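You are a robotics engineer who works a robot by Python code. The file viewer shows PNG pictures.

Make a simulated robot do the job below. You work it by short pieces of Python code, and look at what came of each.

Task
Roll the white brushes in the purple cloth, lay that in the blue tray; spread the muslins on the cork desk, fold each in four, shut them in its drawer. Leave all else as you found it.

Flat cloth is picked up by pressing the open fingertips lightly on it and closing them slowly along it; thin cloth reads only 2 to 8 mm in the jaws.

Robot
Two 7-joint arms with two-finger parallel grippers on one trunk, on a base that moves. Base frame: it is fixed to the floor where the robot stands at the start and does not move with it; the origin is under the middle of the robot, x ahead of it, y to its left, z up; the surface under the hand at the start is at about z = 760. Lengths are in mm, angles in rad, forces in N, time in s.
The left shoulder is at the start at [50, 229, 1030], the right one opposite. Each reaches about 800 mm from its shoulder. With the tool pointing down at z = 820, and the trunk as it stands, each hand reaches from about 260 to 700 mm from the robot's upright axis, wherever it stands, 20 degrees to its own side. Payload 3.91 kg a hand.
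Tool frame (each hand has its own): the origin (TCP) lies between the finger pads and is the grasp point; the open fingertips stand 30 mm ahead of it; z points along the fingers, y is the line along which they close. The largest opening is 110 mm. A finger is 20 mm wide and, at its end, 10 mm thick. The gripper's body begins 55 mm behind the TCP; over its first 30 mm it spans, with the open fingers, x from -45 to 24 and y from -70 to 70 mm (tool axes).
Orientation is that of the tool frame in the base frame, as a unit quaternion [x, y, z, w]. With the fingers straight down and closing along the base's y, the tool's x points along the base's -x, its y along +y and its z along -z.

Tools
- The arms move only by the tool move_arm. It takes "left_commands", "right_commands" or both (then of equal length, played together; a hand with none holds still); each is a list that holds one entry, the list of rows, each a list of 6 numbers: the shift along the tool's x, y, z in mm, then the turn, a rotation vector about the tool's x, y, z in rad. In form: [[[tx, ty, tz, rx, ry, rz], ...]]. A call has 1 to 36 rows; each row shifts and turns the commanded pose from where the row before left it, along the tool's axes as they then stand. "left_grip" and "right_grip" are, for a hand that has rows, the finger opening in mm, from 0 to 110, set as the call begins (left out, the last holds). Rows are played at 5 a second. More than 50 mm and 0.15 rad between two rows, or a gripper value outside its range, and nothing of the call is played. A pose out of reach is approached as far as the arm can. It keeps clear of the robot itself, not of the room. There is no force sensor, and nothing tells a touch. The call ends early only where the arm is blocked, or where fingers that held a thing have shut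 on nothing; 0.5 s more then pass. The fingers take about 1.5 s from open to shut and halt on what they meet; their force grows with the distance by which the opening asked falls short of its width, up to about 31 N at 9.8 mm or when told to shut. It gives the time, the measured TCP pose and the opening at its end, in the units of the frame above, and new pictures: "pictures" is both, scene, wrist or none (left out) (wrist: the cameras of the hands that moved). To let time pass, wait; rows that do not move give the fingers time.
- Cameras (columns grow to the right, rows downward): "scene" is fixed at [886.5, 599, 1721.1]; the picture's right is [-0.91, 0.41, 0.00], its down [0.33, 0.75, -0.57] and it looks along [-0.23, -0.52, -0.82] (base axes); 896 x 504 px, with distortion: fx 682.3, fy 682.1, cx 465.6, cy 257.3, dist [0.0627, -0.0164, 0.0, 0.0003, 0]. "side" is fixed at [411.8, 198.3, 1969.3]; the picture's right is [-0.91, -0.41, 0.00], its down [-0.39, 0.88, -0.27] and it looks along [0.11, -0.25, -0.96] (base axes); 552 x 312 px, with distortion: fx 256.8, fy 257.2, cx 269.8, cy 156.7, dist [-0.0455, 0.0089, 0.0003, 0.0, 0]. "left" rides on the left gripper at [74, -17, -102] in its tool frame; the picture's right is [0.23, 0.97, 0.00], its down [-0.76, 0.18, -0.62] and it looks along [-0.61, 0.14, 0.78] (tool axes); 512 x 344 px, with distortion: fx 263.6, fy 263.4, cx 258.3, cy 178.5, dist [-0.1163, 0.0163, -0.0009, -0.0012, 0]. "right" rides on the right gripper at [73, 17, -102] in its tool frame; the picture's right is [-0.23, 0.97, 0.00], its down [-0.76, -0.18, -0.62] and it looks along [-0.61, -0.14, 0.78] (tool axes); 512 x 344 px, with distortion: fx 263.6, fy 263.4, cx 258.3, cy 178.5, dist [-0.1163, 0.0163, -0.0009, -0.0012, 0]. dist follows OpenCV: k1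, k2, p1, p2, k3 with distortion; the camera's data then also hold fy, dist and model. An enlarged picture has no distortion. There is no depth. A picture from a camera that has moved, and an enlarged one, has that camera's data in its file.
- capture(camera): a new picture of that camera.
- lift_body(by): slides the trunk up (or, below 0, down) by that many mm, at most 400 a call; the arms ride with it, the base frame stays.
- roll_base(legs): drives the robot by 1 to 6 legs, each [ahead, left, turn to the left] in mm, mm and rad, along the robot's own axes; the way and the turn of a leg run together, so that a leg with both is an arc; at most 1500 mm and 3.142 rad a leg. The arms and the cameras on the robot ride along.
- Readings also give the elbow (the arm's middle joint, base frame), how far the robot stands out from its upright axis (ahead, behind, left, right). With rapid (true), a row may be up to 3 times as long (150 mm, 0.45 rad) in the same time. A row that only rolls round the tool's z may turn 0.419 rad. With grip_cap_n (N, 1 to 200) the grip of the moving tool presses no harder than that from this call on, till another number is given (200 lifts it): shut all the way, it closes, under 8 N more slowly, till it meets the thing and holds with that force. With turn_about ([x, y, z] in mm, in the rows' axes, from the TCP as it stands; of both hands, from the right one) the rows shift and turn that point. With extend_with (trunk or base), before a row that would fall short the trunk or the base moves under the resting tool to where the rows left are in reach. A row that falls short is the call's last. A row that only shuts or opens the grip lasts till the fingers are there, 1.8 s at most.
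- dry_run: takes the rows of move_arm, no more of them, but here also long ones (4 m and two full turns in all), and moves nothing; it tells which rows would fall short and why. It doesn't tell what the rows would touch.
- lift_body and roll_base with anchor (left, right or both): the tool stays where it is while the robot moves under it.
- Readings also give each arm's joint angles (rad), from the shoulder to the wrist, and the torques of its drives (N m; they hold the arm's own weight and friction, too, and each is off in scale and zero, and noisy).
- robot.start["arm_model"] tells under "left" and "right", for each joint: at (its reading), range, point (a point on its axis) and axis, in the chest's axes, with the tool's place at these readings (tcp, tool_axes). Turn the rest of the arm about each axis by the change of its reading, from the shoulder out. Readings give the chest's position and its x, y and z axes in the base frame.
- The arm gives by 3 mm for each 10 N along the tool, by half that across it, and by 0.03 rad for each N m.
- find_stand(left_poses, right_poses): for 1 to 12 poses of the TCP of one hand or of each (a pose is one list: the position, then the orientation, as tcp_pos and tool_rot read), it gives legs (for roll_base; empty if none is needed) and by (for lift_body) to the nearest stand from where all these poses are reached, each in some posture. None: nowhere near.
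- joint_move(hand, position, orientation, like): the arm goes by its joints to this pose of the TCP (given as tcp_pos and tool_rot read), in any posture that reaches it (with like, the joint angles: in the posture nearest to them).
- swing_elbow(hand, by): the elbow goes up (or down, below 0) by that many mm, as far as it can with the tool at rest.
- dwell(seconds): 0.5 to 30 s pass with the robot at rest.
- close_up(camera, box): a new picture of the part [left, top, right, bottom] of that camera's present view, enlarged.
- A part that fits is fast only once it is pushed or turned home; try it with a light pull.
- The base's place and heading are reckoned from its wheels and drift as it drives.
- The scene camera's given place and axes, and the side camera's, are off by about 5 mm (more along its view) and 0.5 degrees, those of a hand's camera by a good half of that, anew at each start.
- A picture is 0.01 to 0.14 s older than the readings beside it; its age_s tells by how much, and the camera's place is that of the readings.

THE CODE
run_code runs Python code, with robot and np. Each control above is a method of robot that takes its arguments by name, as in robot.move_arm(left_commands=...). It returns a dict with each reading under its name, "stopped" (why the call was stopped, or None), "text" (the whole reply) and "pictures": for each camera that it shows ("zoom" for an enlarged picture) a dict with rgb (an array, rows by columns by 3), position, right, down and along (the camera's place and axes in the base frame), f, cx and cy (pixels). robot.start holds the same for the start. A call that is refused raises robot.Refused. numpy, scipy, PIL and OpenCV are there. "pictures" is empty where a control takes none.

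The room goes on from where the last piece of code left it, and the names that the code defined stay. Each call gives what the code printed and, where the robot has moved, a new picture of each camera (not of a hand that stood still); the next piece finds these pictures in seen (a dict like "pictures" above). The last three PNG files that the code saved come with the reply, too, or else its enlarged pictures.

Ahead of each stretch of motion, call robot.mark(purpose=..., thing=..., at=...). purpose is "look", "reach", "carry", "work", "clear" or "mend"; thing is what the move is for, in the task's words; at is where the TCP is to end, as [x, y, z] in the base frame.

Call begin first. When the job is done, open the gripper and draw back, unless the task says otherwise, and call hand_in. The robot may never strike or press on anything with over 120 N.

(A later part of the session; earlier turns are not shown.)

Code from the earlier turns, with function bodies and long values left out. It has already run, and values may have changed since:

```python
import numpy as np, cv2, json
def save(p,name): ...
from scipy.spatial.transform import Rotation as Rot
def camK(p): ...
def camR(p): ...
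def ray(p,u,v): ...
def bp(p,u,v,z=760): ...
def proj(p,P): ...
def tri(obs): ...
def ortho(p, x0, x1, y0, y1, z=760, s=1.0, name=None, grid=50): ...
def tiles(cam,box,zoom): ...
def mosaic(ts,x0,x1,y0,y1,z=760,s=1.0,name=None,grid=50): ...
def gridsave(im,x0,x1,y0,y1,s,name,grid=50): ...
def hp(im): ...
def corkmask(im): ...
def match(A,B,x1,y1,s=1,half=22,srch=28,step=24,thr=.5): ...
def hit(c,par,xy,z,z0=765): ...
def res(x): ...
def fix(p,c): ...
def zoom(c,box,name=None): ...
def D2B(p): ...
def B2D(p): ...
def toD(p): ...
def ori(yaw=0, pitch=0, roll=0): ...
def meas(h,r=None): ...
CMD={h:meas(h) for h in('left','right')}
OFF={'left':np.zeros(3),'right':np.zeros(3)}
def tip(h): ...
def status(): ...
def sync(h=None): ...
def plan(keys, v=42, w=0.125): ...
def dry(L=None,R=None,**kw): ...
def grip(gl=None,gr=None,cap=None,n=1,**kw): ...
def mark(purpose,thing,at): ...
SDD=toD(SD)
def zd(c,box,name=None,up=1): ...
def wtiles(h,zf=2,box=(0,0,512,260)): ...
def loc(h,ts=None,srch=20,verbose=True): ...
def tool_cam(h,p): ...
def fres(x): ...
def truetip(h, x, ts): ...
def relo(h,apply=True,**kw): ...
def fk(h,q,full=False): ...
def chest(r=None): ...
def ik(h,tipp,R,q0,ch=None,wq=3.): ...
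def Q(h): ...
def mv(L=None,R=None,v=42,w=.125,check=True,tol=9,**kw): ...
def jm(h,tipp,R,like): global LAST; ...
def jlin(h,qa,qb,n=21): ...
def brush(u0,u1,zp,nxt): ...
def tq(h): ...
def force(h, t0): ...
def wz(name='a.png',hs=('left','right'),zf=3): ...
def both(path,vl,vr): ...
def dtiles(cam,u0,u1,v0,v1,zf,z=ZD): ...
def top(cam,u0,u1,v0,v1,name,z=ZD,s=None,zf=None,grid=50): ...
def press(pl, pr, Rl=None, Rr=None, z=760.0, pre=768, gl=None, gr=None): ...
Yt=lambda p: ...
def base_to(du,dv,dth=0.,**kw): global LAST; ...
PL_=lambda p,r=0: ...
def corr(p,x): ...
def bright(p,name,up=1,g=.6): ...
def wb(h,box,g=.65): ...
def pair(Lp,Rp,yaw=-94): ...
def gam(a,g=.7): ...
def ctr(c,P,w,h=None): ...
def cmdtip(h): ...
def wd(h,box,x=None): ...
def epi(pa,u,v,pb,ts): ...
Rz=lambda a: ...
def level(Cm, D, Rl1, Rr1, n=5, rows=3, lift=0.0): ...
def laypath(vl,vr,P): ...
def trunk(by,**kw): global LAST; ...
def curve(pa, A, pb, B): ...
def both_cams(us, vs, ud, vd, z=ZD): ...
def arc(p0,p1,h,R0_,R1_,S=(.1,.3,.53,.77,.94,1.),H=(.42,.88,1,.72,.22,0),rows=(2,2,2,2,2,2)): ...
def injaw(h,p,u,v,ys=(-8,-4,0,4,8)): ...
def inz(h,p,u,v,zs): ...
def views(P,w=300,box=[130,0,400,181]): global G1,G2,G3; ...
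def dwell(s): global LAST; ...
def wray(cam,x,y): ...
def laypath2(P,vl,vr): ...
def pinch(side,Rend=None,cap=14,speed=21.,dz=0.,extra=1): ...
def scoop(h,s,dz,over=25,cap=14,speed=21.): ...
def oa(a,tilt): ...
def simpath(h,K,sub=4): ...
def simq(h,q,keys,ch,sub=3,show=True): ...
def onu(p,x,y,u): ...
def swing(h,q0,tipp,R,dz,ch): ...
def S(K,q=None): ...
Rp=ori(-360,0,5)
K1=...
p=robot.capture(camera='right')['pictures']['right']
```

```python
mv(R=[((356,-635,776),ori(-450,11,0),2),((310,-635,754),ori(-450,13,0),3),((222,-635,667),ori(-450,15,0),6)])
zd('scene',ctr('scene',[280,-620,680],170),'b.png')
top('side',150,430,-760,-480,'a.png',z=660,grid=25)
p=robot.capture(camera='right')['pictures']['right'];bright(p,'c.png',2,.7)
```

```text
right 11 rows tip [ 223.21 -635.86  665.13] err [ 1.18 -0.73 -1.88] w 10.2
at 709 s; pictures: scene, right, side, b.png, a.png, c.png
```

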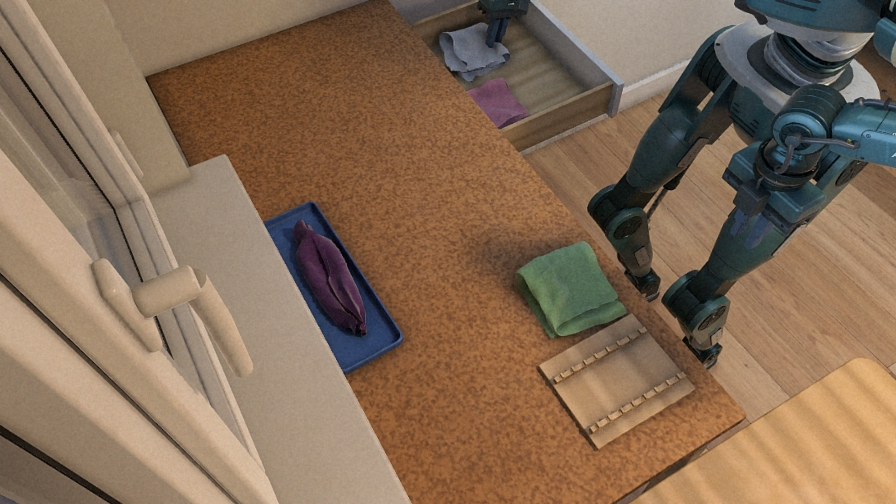

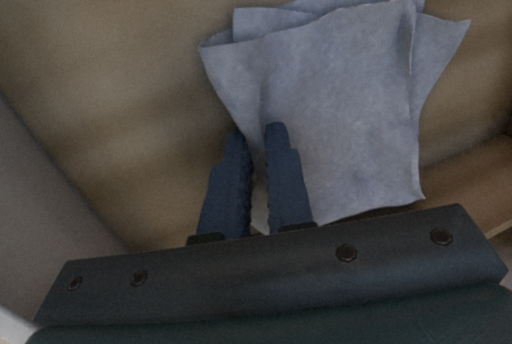

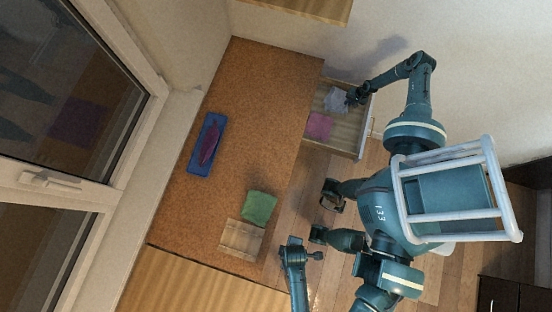

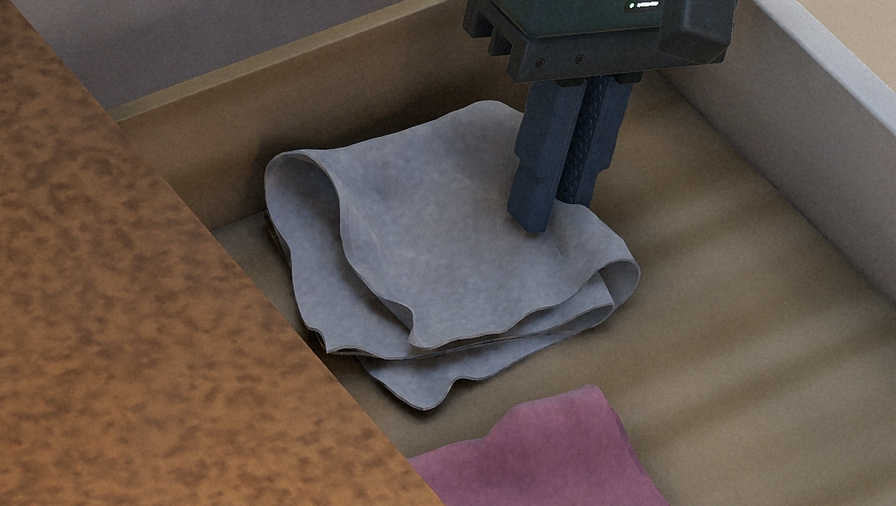

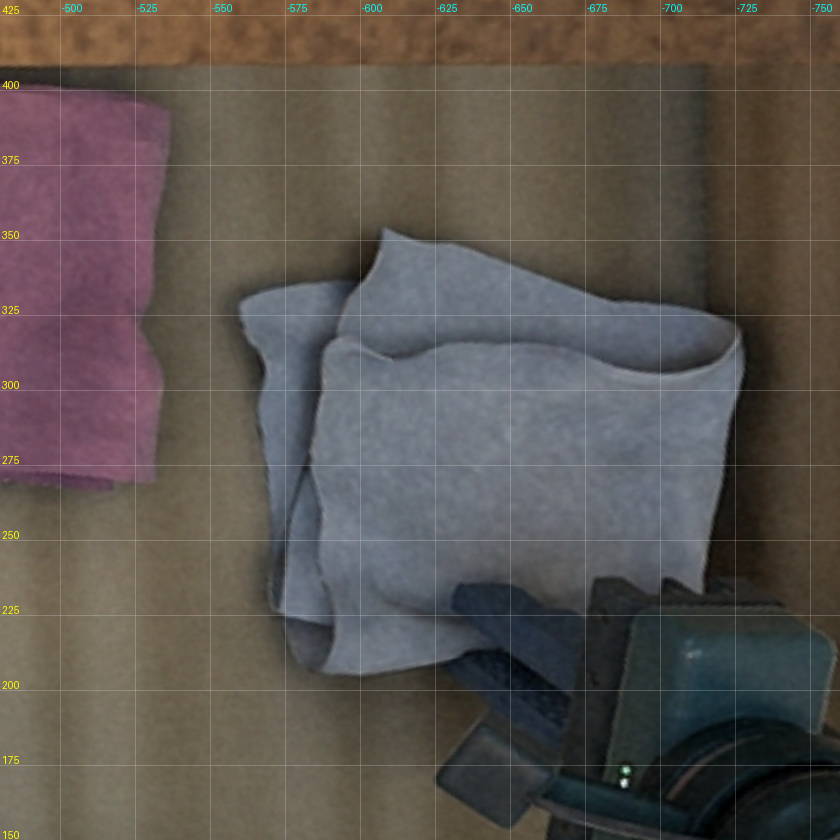

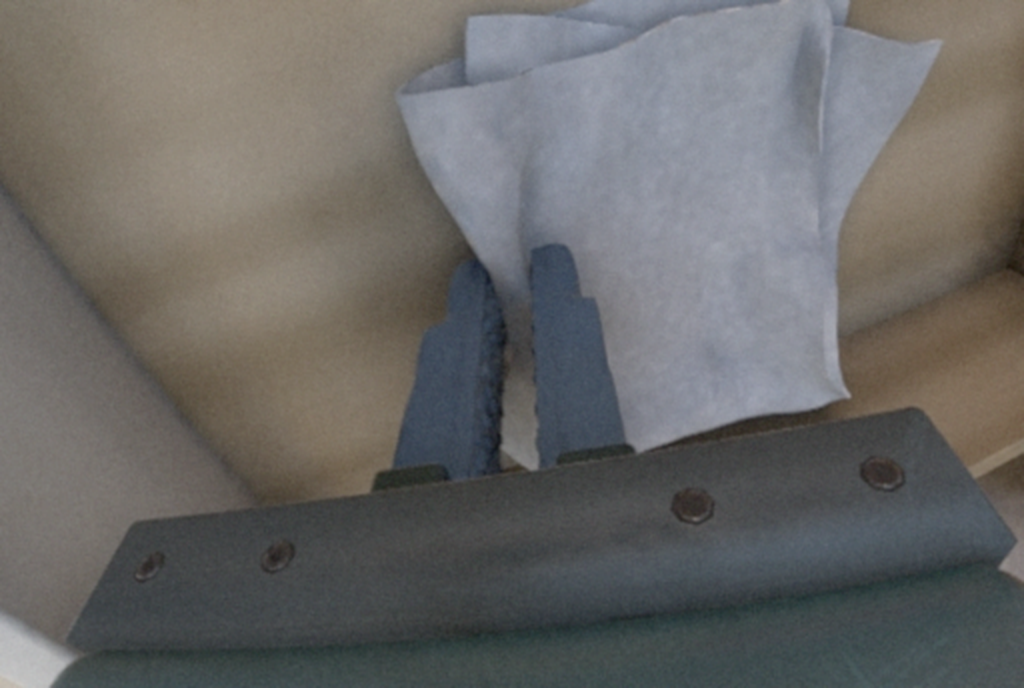

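```python
mark('clear','grey muslin',[240,-610,790])
mv(R=[((221,-635,668),None,4)],gr=36,cap=200)
mv(R=[((212,-635,705),None,2),((240,-610,780),ori(-450,15,0),3)])
zd('scene',ctr('scene',[280,-620,680],150),'b.png')
top('side',150,430,-760,-480,'a.png',z=660,grid=25)
p=robot.capture(camera='right')['pictures']['right'];bright(p,'c.png',2,.7)
```

```text
right 4 rows tip [ 221.73 -635.59  666.13] err [ 0.71 -0.46 -1.88] w 36.3
right 5 rows tip [ 240.11 -610.01  779.07] err [-0.08  0.15 -0.98] w 36.3
at 715 s; pictures: scene, right, side, b.png, a.png, c.png
```

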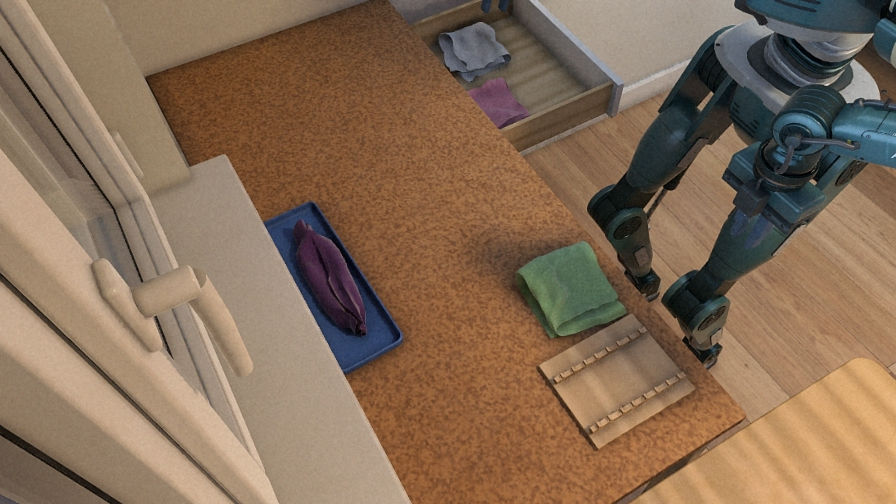

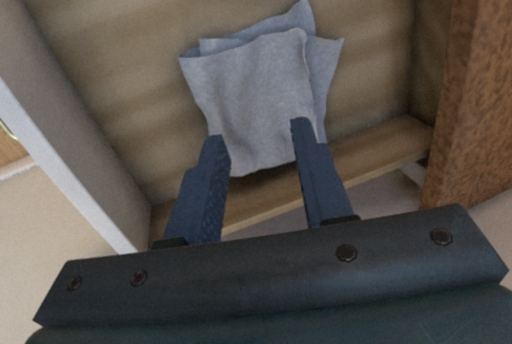

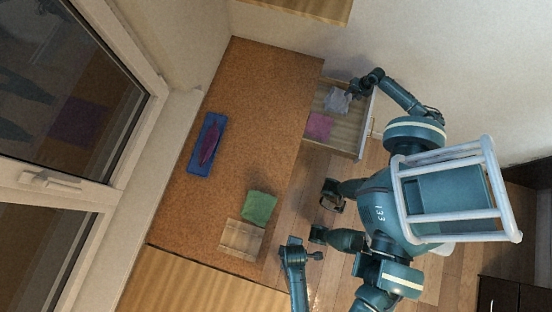

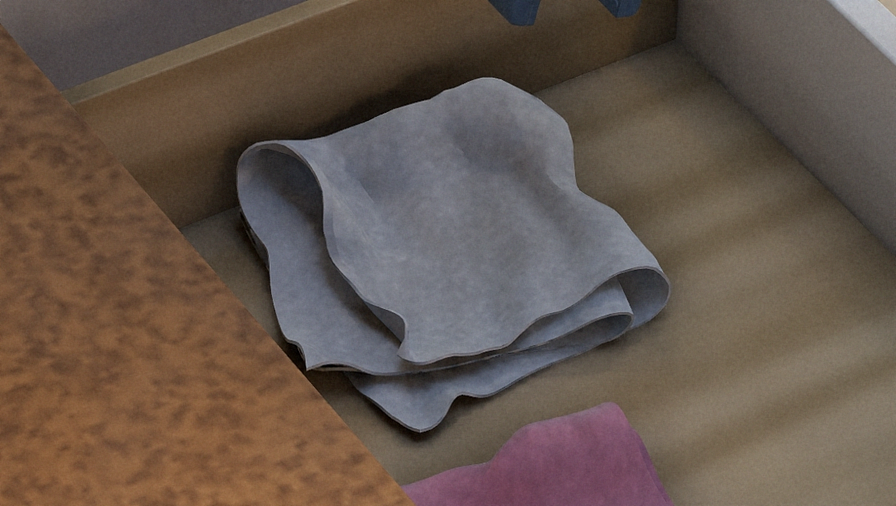

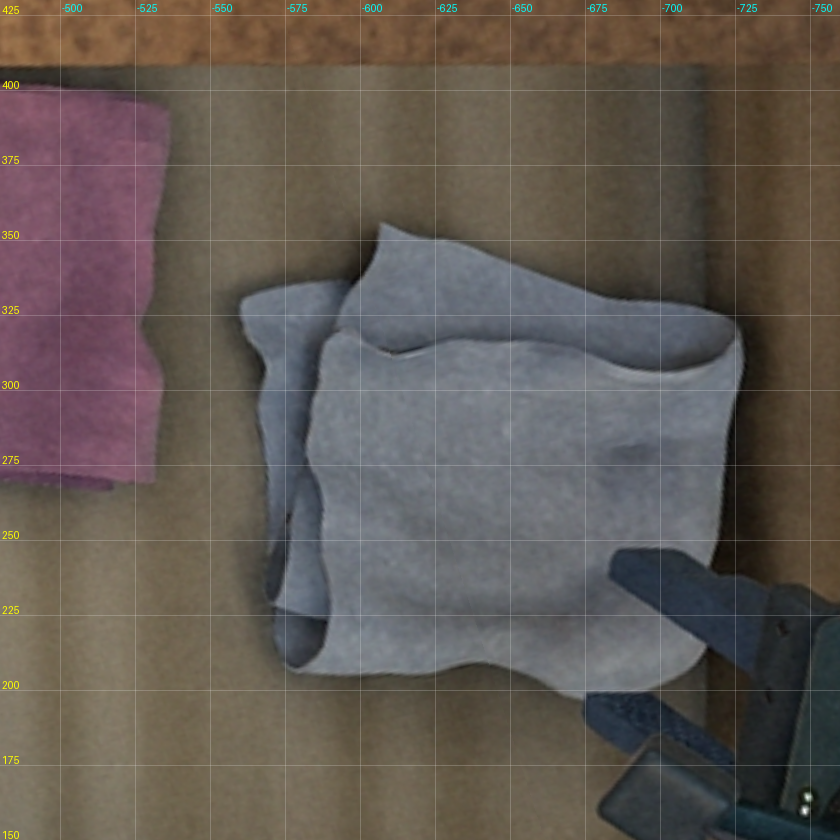

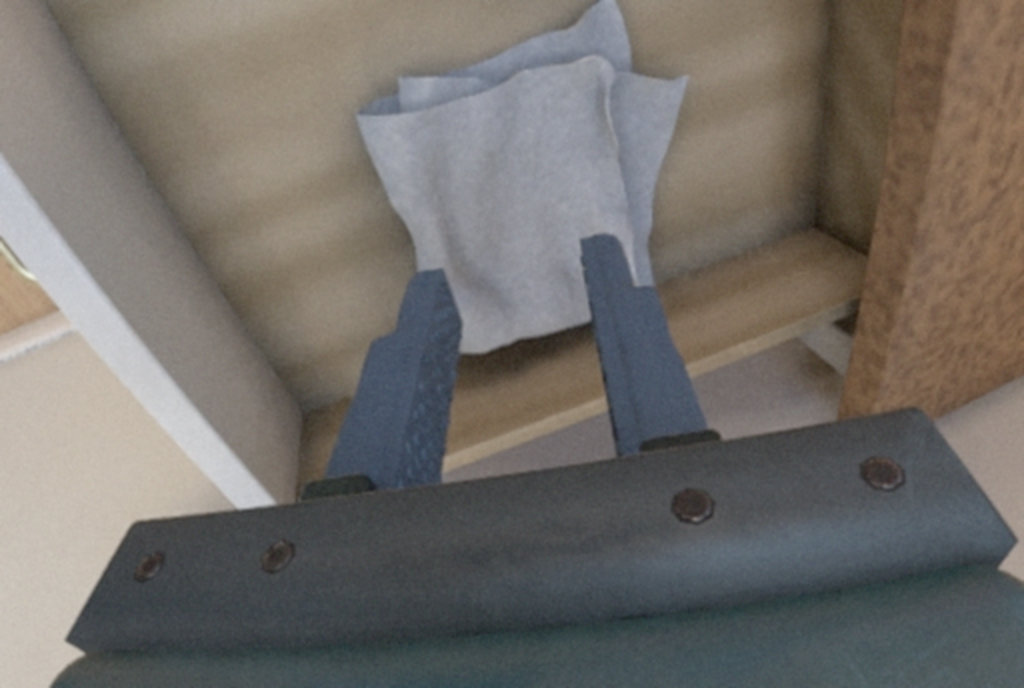

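```python
sz=zd('scene',ctr('scene',[280,-620,680],150))
pw=toD(robot.capture(camera='right')['pictures']['right'])
def sp(u,v,z=660):return (SDD,*proj(SDD,np.array([u,v,z],float))[0])
for n,s_,w_,d_ in(('A',(402,358),(299,29),(320,-593)),('B',(308,368),(344,37.5),(355.5,-607)),('C',(425,431),None,(330,-560)),('S',(668,290),(179,57),(207,-581))):
    print(n,tri([(sz,*s_),sp(*d_)])[0].round(1), tri([(sz,*s_),(pw,*w_)]) if w_ else '')
bright(zd('scene',ctr('scene',[330,-600,655],60)),'a.png',1,.6)
bright(wd('right',[240,0,390,100]),'b.png',2,.6)
x,ts=relo('right',apply=False)
```

```text
A [ 321.  -587.6  670.2] (array([ 317.32, -588.41,  666.  ]), [array([8.3, 4.3]), array([3.2, 2.4])])
B [ 356.  -600.1  671.7] (array([ 355.51, -601.89,  670.62]), [array([-1.4, -1.4]), array([-0.6, -0.6])])
C [ 329.3 -558.9  660.1] 
S [ 206.6 -579.   661.6] (array([ 205.79, -579.33,  660.54]), [array([-1.4, -0.4]), array([-0.8, -0.3])])
right n 86 cam shift [ 1.05  2.98 -0.09] rot mrad [ 0.69 -2.65 -5.34] med 0.07 tip shift [ 1.    2.97 -0.1 ]
right true tip [ 239.25 -614.24  777.65] off [0.75 0.97 1.27] was [1.6 5.2 2.7] rot [ 0.17 -2.5  -5.33]
at 715 s; pictures: a.png, b.png
```

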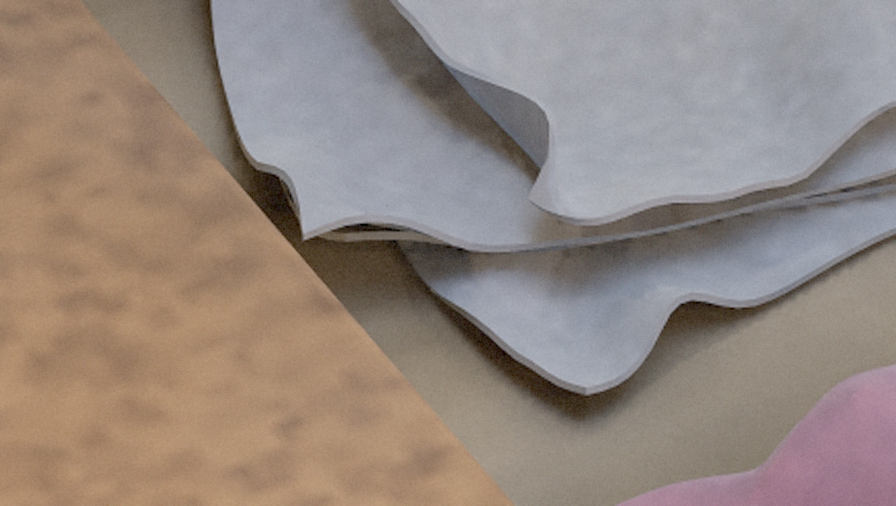

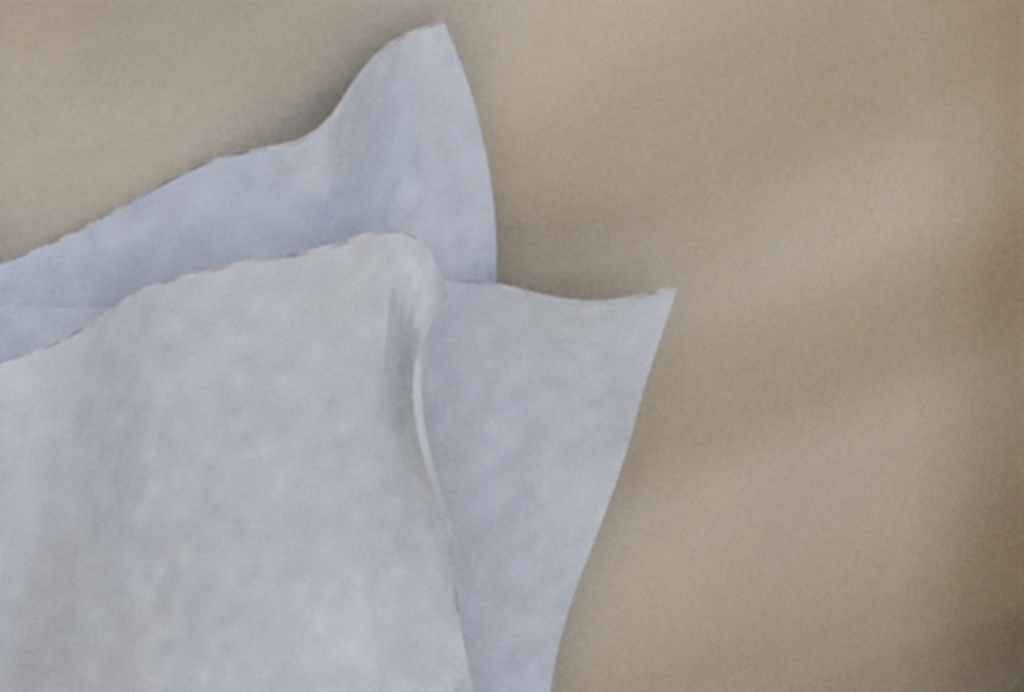

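```python
F1=np.array([323,-569.]);F2a=np.array([343,-629.]);F2b=np.array([339,-606.])
def twof(F1,F2,z,tilt=-1.5):
    d=F1-F2;L=np.linalg.norm(d);yaw=-360+np.degrees(np.arctan2(-d[0],d[1]))
    return np.r_[(F1+F2)/2,z],ori(yaw,0,0)*Rot.from_euler('x',-tilt,degrees=True),L-10
P,Rr,w=twof(F1,F2a,700);print(P,w,Rr.apply([0,1,0]))
OFF['right']=np.array([1.,3.,2.])
K=[((300,-600,760),ori(-380,5,0)),(P,Rr)]
simpath('right',K)
mark('mend','grey muslin',[*P[:2],650])
mv(R=K,gr=w)
status()
x,ts=relo('right',apply=False)
bright(zd('scene',ctr('scene',[330,-600,675],90)),'a.png',1,.6)
p=robot.capture(camera='right')['pictures']['right'];bright(p,'b.png',2,.7)
top('side',230,430,-720,-500,'c.png',z=660,grid=25,s=4)
```

```text
[ 333. -599.  700.] 53.245553203367585 [-0.32  0.95 -0.03]
right [ 300. -600.  760.] [-0.58  0.97  0.39  1.65  1.06 -1.28  0.17] 0.0 [  -4. -536. 1049.]
right [ 333. -599.  700.] [-0.21  0.99 -0.05  1.38  1.01 -1.22 -0.47] 0.0 [  57. -536. 1029.]
right 16 rows tip [ 334.71 -599.19  698.51] err [ 1.51 -0.14 -1.49] w 53.1
left tip [343.59 194.46 949.19] meas-cmd [-0.09  0.11  0.3 ] rot err mrad [0. 0. 0.] w 14.9 elb [ 219.  458. 1241.]
   q [1.97, 1.18, -2.15, 2.42, 1.51, -1.32, 1.23] tq [7.21, -2.87, 4.75, 0.18, 0.03, -0.02, 0.01]
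right tip [ 334.71 -599.19  698.51] meas-cmd [ 1.51 -0.14 -1.49] rot err mrad [-1.77 -6.59 -1.47] w 53.1 elb [  59. -540. 1034.]
   q [-0.2, 1.02, -0.09, 1.38, 1.03, -1.18, -0.45] tq [5.4, 11.51, 8.18, 4.5, 0.02, 0.26, -0.24]
t 718.2 stopped None chest [  31.58  -47.88 1199.2 ]
Traceback (most recent call last):
  File "code314", line 12, in <module>
    x,ts=relo('right',apply=False)
         ~~~~^^^^^^^^^^^^^^^^^^^^^
  File "code13", line 9, in relo
    x,d,ts=loc(h,**kw);tt,dr=truetip(h,x,ts);off=tt-(tip(h)-OFF[h]);print(h,'true tip',tt,'off',off,'was',OFF[h],'rot',dr)
           ~~~^^^^^^^^
  File "code11", line 7, in loc
    m=np.vstack([a for a in ms if len(a)])
ValueError: need at least one array to concatenate
at 718 s; pictures: scene, right, side, 2280_zoom.png, 2281_zoom.png, 2282_zoom.png
```

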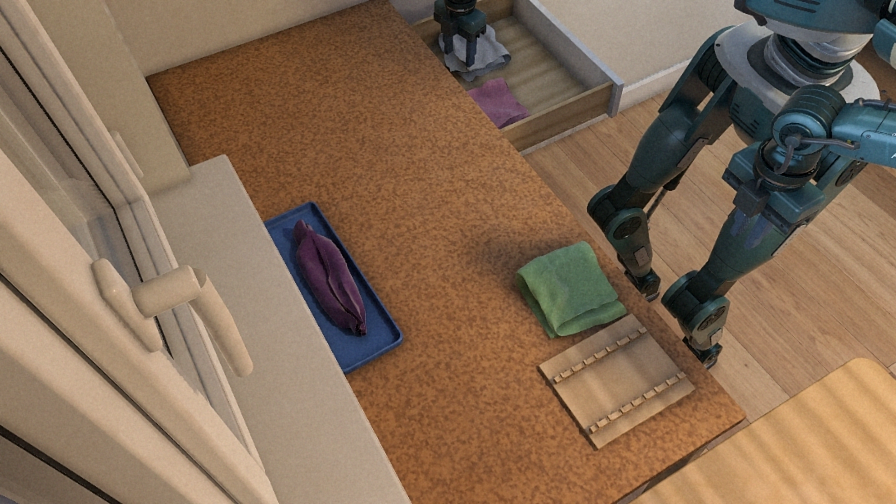

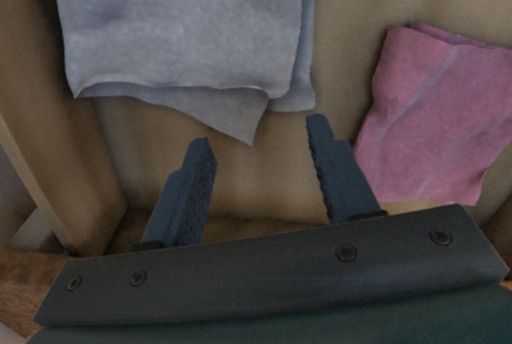

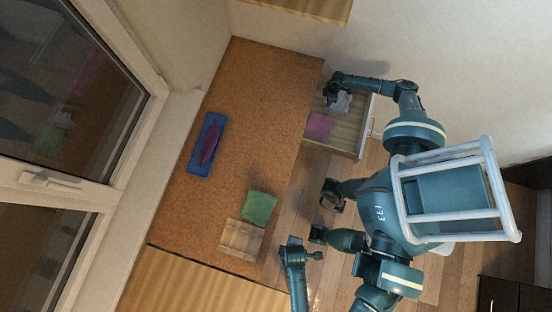

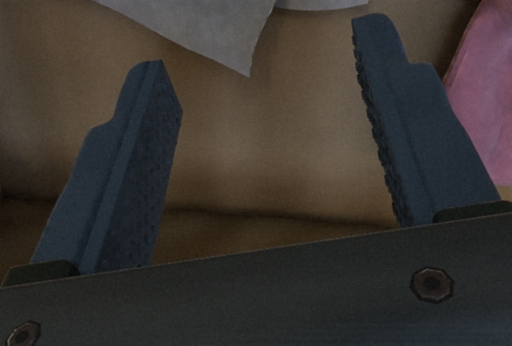

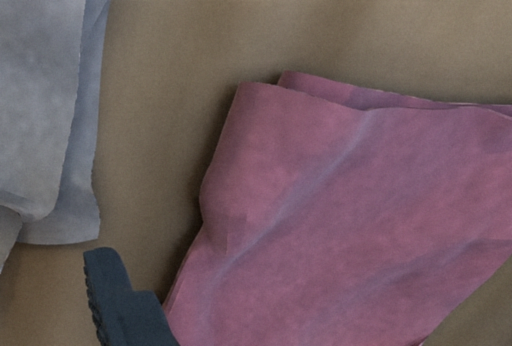

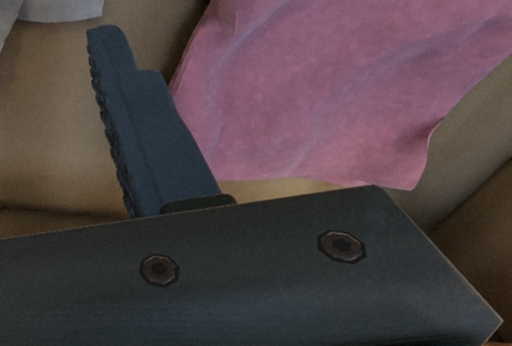

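```python
pw=toD(robot.capture(camera='right')['pictures']['right'])
print('B',bp(pw,252,145,671),'C',bp(pw,315,108,660),'A',bp(pw,278,98,670))
print('tip uncorrected',tip('right')-OFF['right'])
R_=CMD['right'][1];t0=tip('right')-OFF['right']
for s in(-1,1):
    print(s,proj(pw,t0+s*53/2*R_.apply([0,1,0])+R_.apply([10,0,0])))
mosaic([pw],250,400,-700,-520,z=660,s=5,name='a.png',grid=25)
bright(zd('scene',ctr('scene',[330,-600,675],90)),'b.png',1,.6)
```

```text
B [ 354.87 -605.    671.  ] C [ 327.37 -564.6   660.  ] A [ 319.2 -591.5  670. ]
tip uncorrected [ 333.71 -602.19  696.51]
-1 [[208.34 132.24]]
1 [[301.04 112.72]]
at 718 s; pictures: a.png, b.png
```

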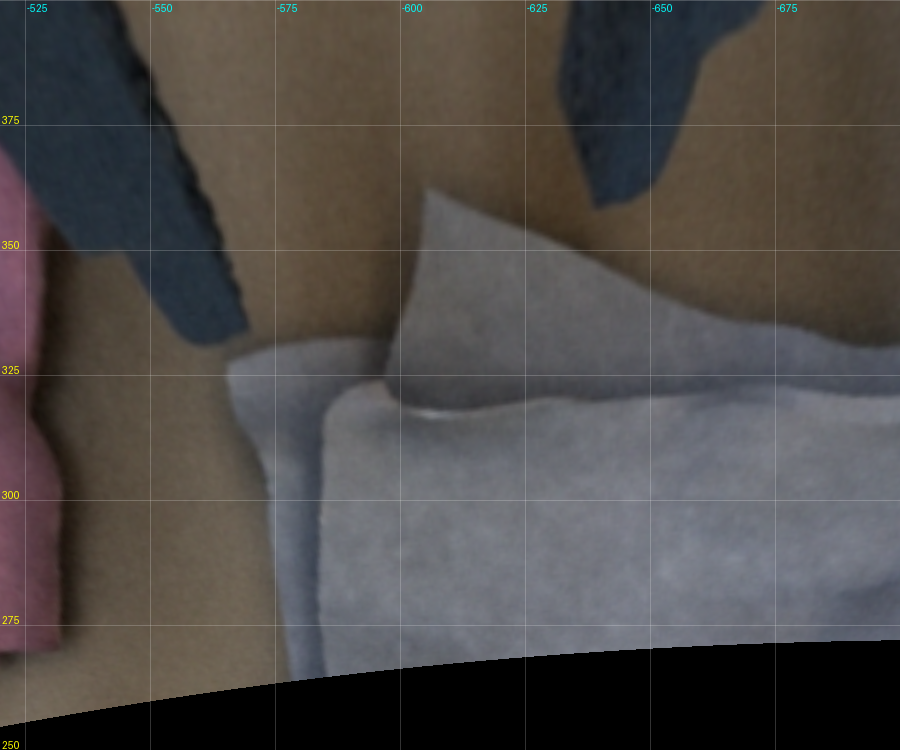

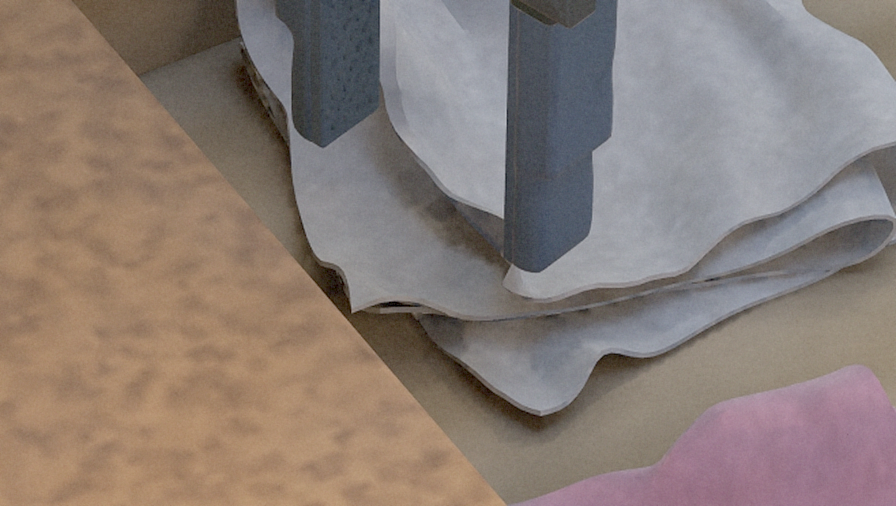

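```python
OFF['right']=np.array([1.5,5.,2.])
F1=np.array([323,-568.]);F2a=np.array([342,-628.]);F2b=np.array([339,-604.])
P,Rr,w=twof(F1,F2a,655)
mv(R=[([*P[:2],675],Rr,2),(P,Rr,3)])
z=655
for i in range(5):
    if (meas('right')[0]-CMD['right'][0])[2]>0.3:break
    z-=2;mv(R=[([*P[:2],z],Rr,1)])
bright(zd('scene',ctr('scene',[330,-600,675],90)),'a.png',1,.6)
bright(wd('right',[136,20,396,194]),'b.png',2,.6)
```

```text
right 5 rows tip [ 333.83 -598.    654.01] err [ 1.19  0.   -0.99] w 53.1
right 1 rows tip [ 334.43 -598.12  652.81] err [ 1.79 -0.07 -0.19] w 53.1
right 1 rows tip [ 334.72 -598.26  652.51] err [ 2.08 -0.2   1.51] w 53.1
at 721 s; pictures: scene, right, side, a.png, b.png
```

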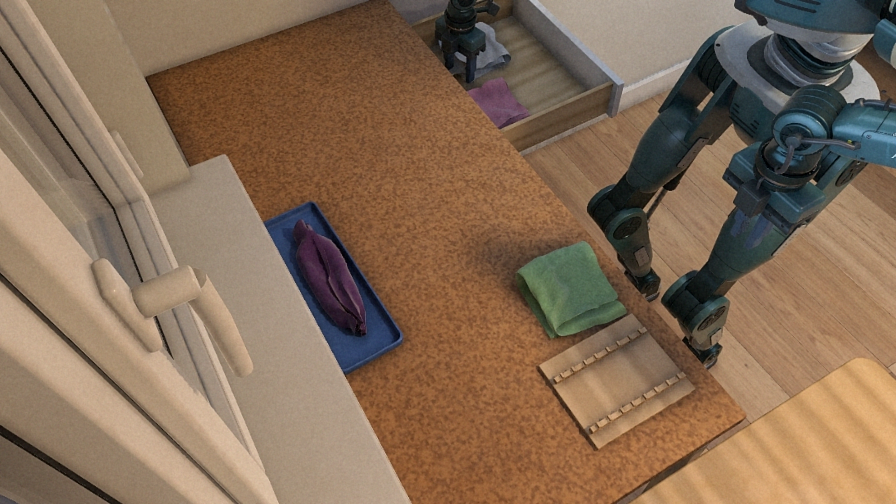

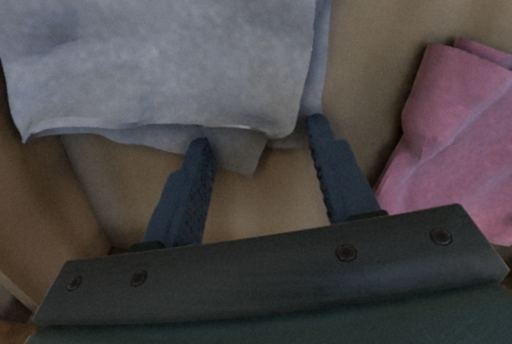

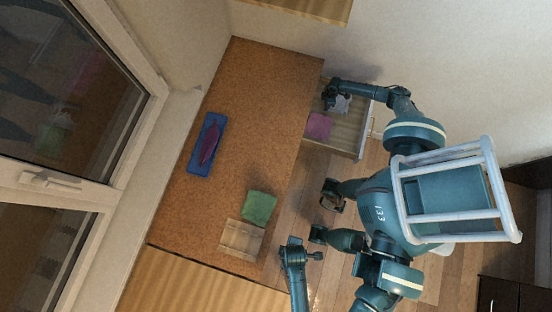

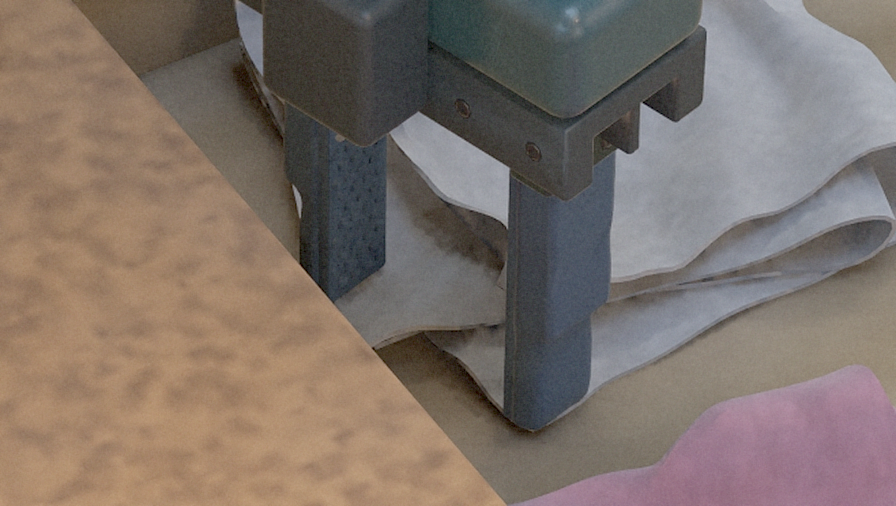

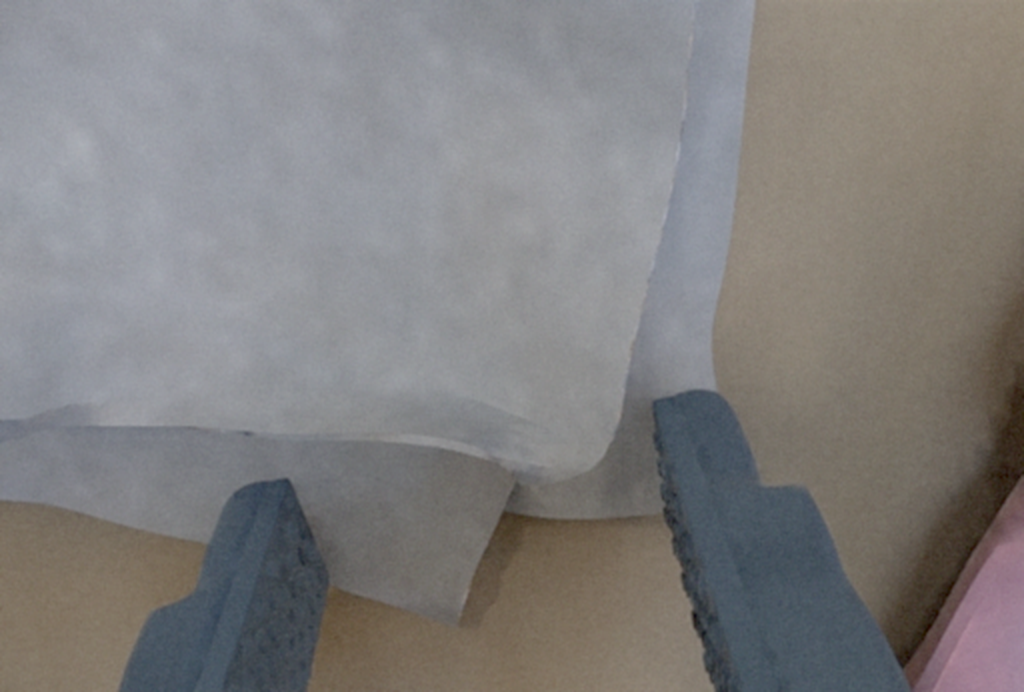

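```python
F2b=np.array([335,-602.])
ks=[]
for i in range(1,7):
    P,Rr,w=twof(F1,F2a+(F2b-F2a)*i/6,z);ks.append((P,Rr,1))
print(w)
mv(R=ks+[(P,Rr,1)],gr=w,cap=14)
bright(zd('scene',ctr('scene',[330,-600,675],90)),'a.png',1,.6)
bright(wd('right',[136,20,396,194]),'b.png',2,.6)
```

```text
26.055512754639892
right 7 rows tip [ 331.68 -586.45  652.72] err [ 2.53 -1.27  1.71] w 24.1
at 723 s; pictures: scene, right, side, a.png, b.png
```

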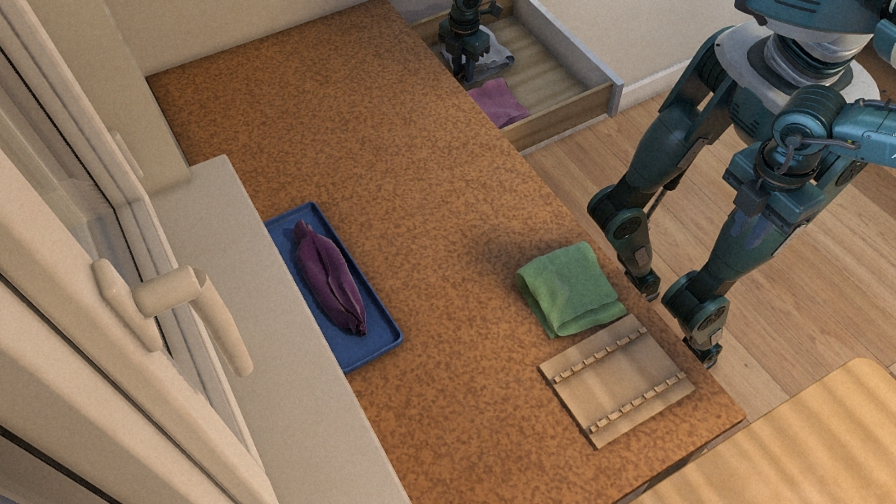

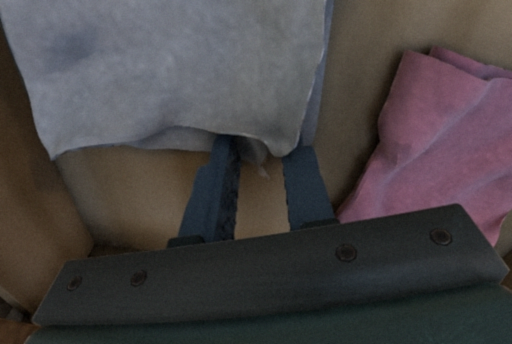

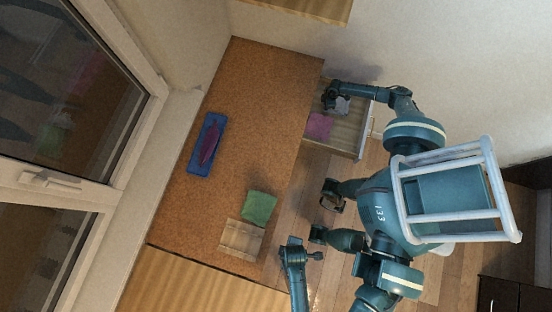

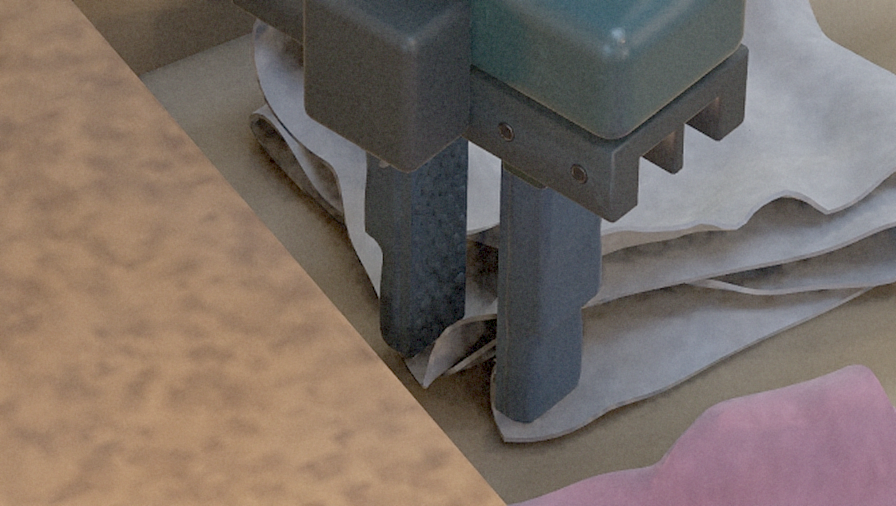

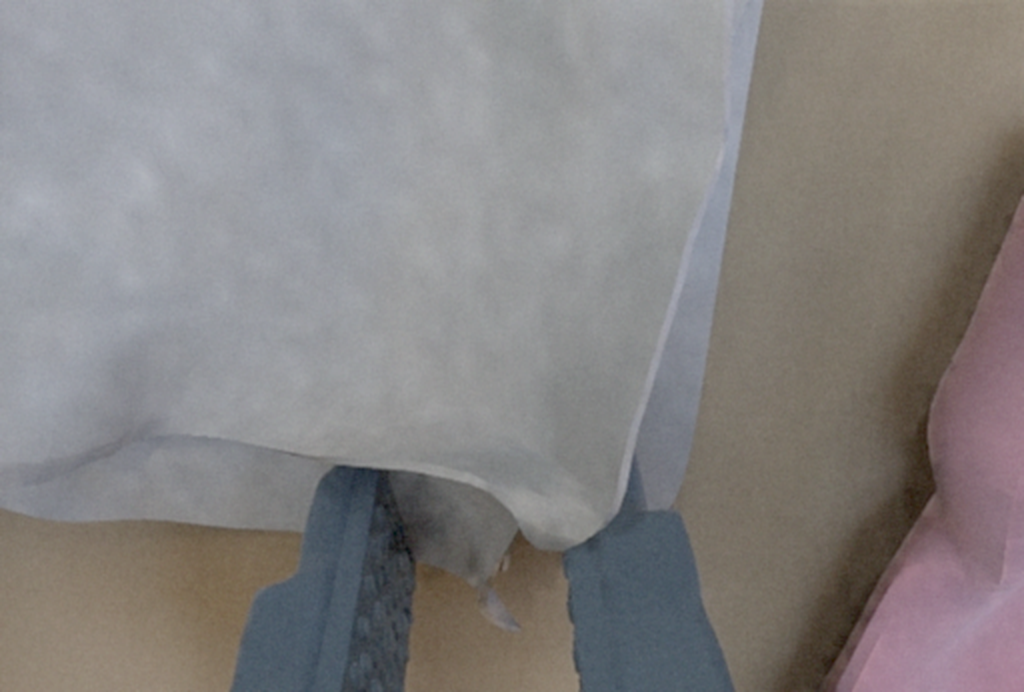

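```python
mark('clear','grey muslin',[335,-560,790])
mv(R=[([P[0]+1,P[1],664],Rr,2),([P[0]+9,P[1]+3,700],Rr,2),((335,-550,790),ori(-345,0,0),3)],cap=200)
zd('scene',ctr('scene',[280,-620,680],150),'b.png')
top('side',150,430,-760,-360,'a.png',z=660,grid=25)
p=robot.capture(camera='right')['pictures']['right'];bright(p,'c.png',2,.7)
```

```text
right 7 rows tip [ 336.05 -550.14  789.6 ] err [ 0.92 -0.03 -0.4 ] w 27.1
at 724 s; pictures: scene, right, side, b.png, a.png, c.png
```

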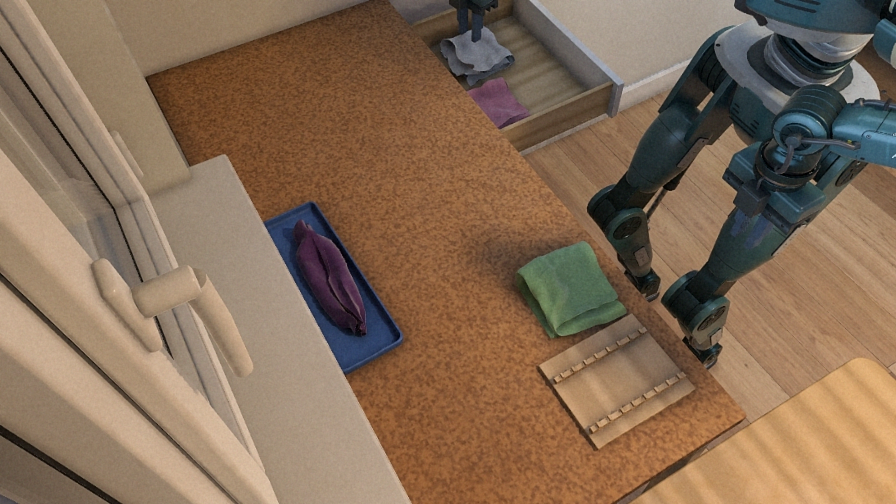

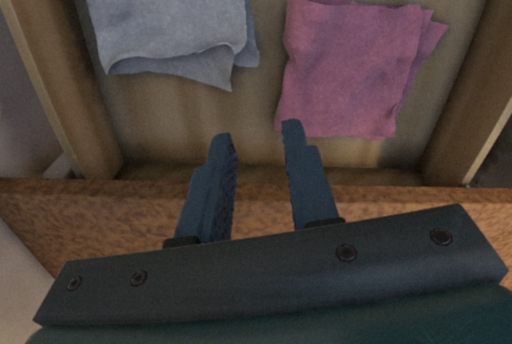

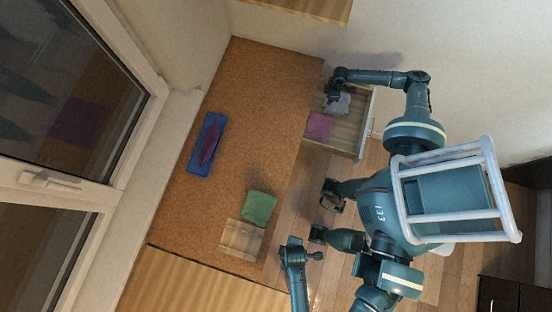

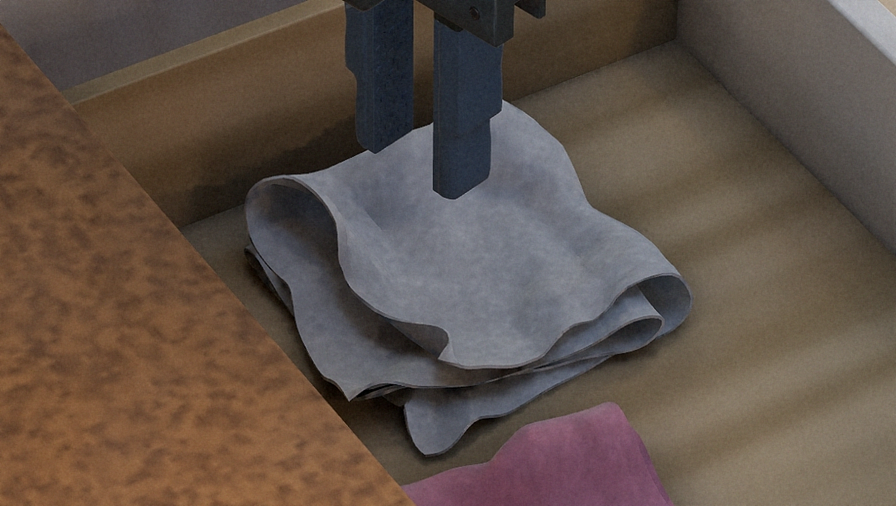

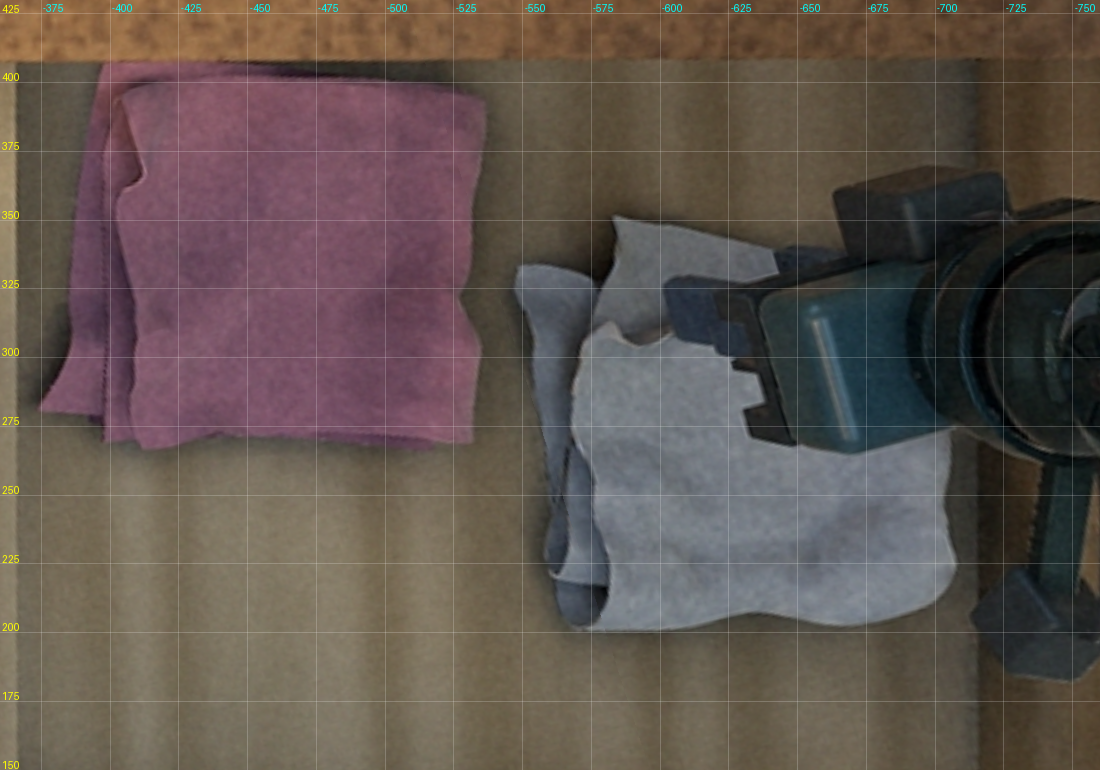

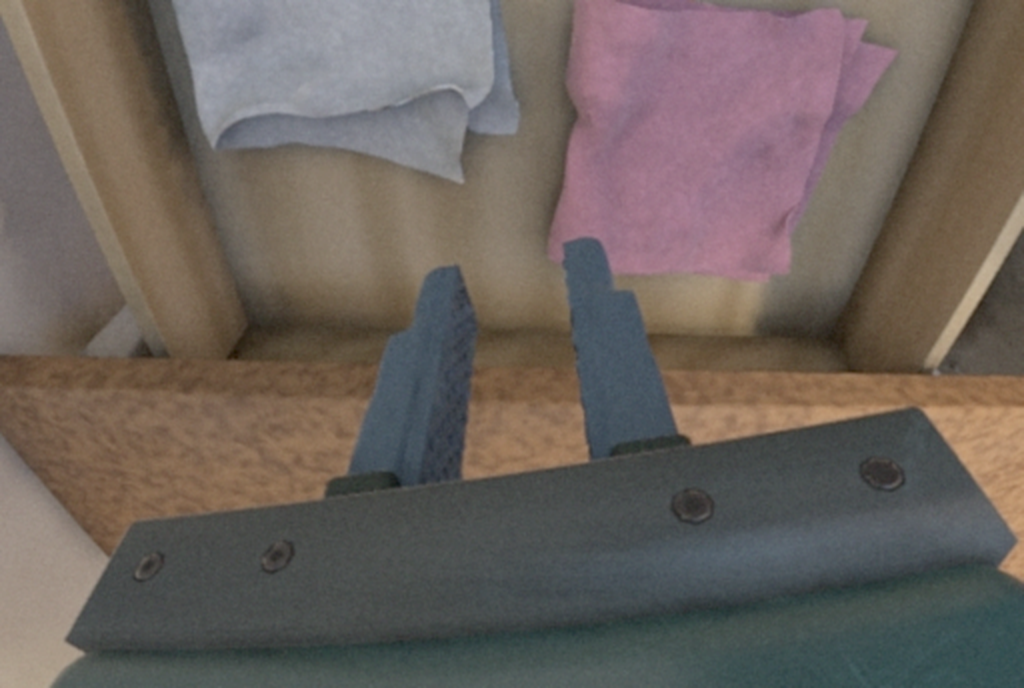

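```python
Rp=ori(-360,0,4.5)
OFF['right']=np.array([1.,5.7,3.])
mark('reach','green muslin',[506,10,763])
K=[((440,-300,820),ori(-355,0,3)),((506,-40,822),Rp),((506,8,808),Rp)]
simpath('right',K)
mv(R=K,gr=56)
x,ts=relo('right',apply=False)
tc=[corr(t,x) for t in ts]
mosaic(tc,400,620,-50,170,z=778,s=4,name='a.png',grid=25)
```

```text
right [ 440. -300.  820.] [ 0.35  0.62 -0.44  1.85  0.78 -1.84  0.45] 0.0 [ 180. -452.  964.]
right [506. -40. 822.] [ 0.69 -0.04 -0.75  1.33  0.5  -1.81  0.77] 0.0 [ 286. -257.  970.]
right [506.   8. 808.] [ 0.72 -0.15 -0.79  1.17  0.46 -1.72  0.8 ] 0.0 [ 290. -220.  980.]
right 16 rows tip [507.23   7.32 807.38] err [ 0.99 -0.53 -0.61] w 56.1
right n 90 cam shift [-5.99 -1.32 -4.28] rot mrad [  5.06 -28.21   7.72] med 0.38 tip shift [-2.21 -0.05 -2.15]
right true tip [505.98   1.61 803.68] off [-0.25 -0.01 -0.7 ] was [1.  5.7 3. ] rot [  4.92 -28.72   7.83]
at 728 s; pictures: scene, right, side, a.png
```

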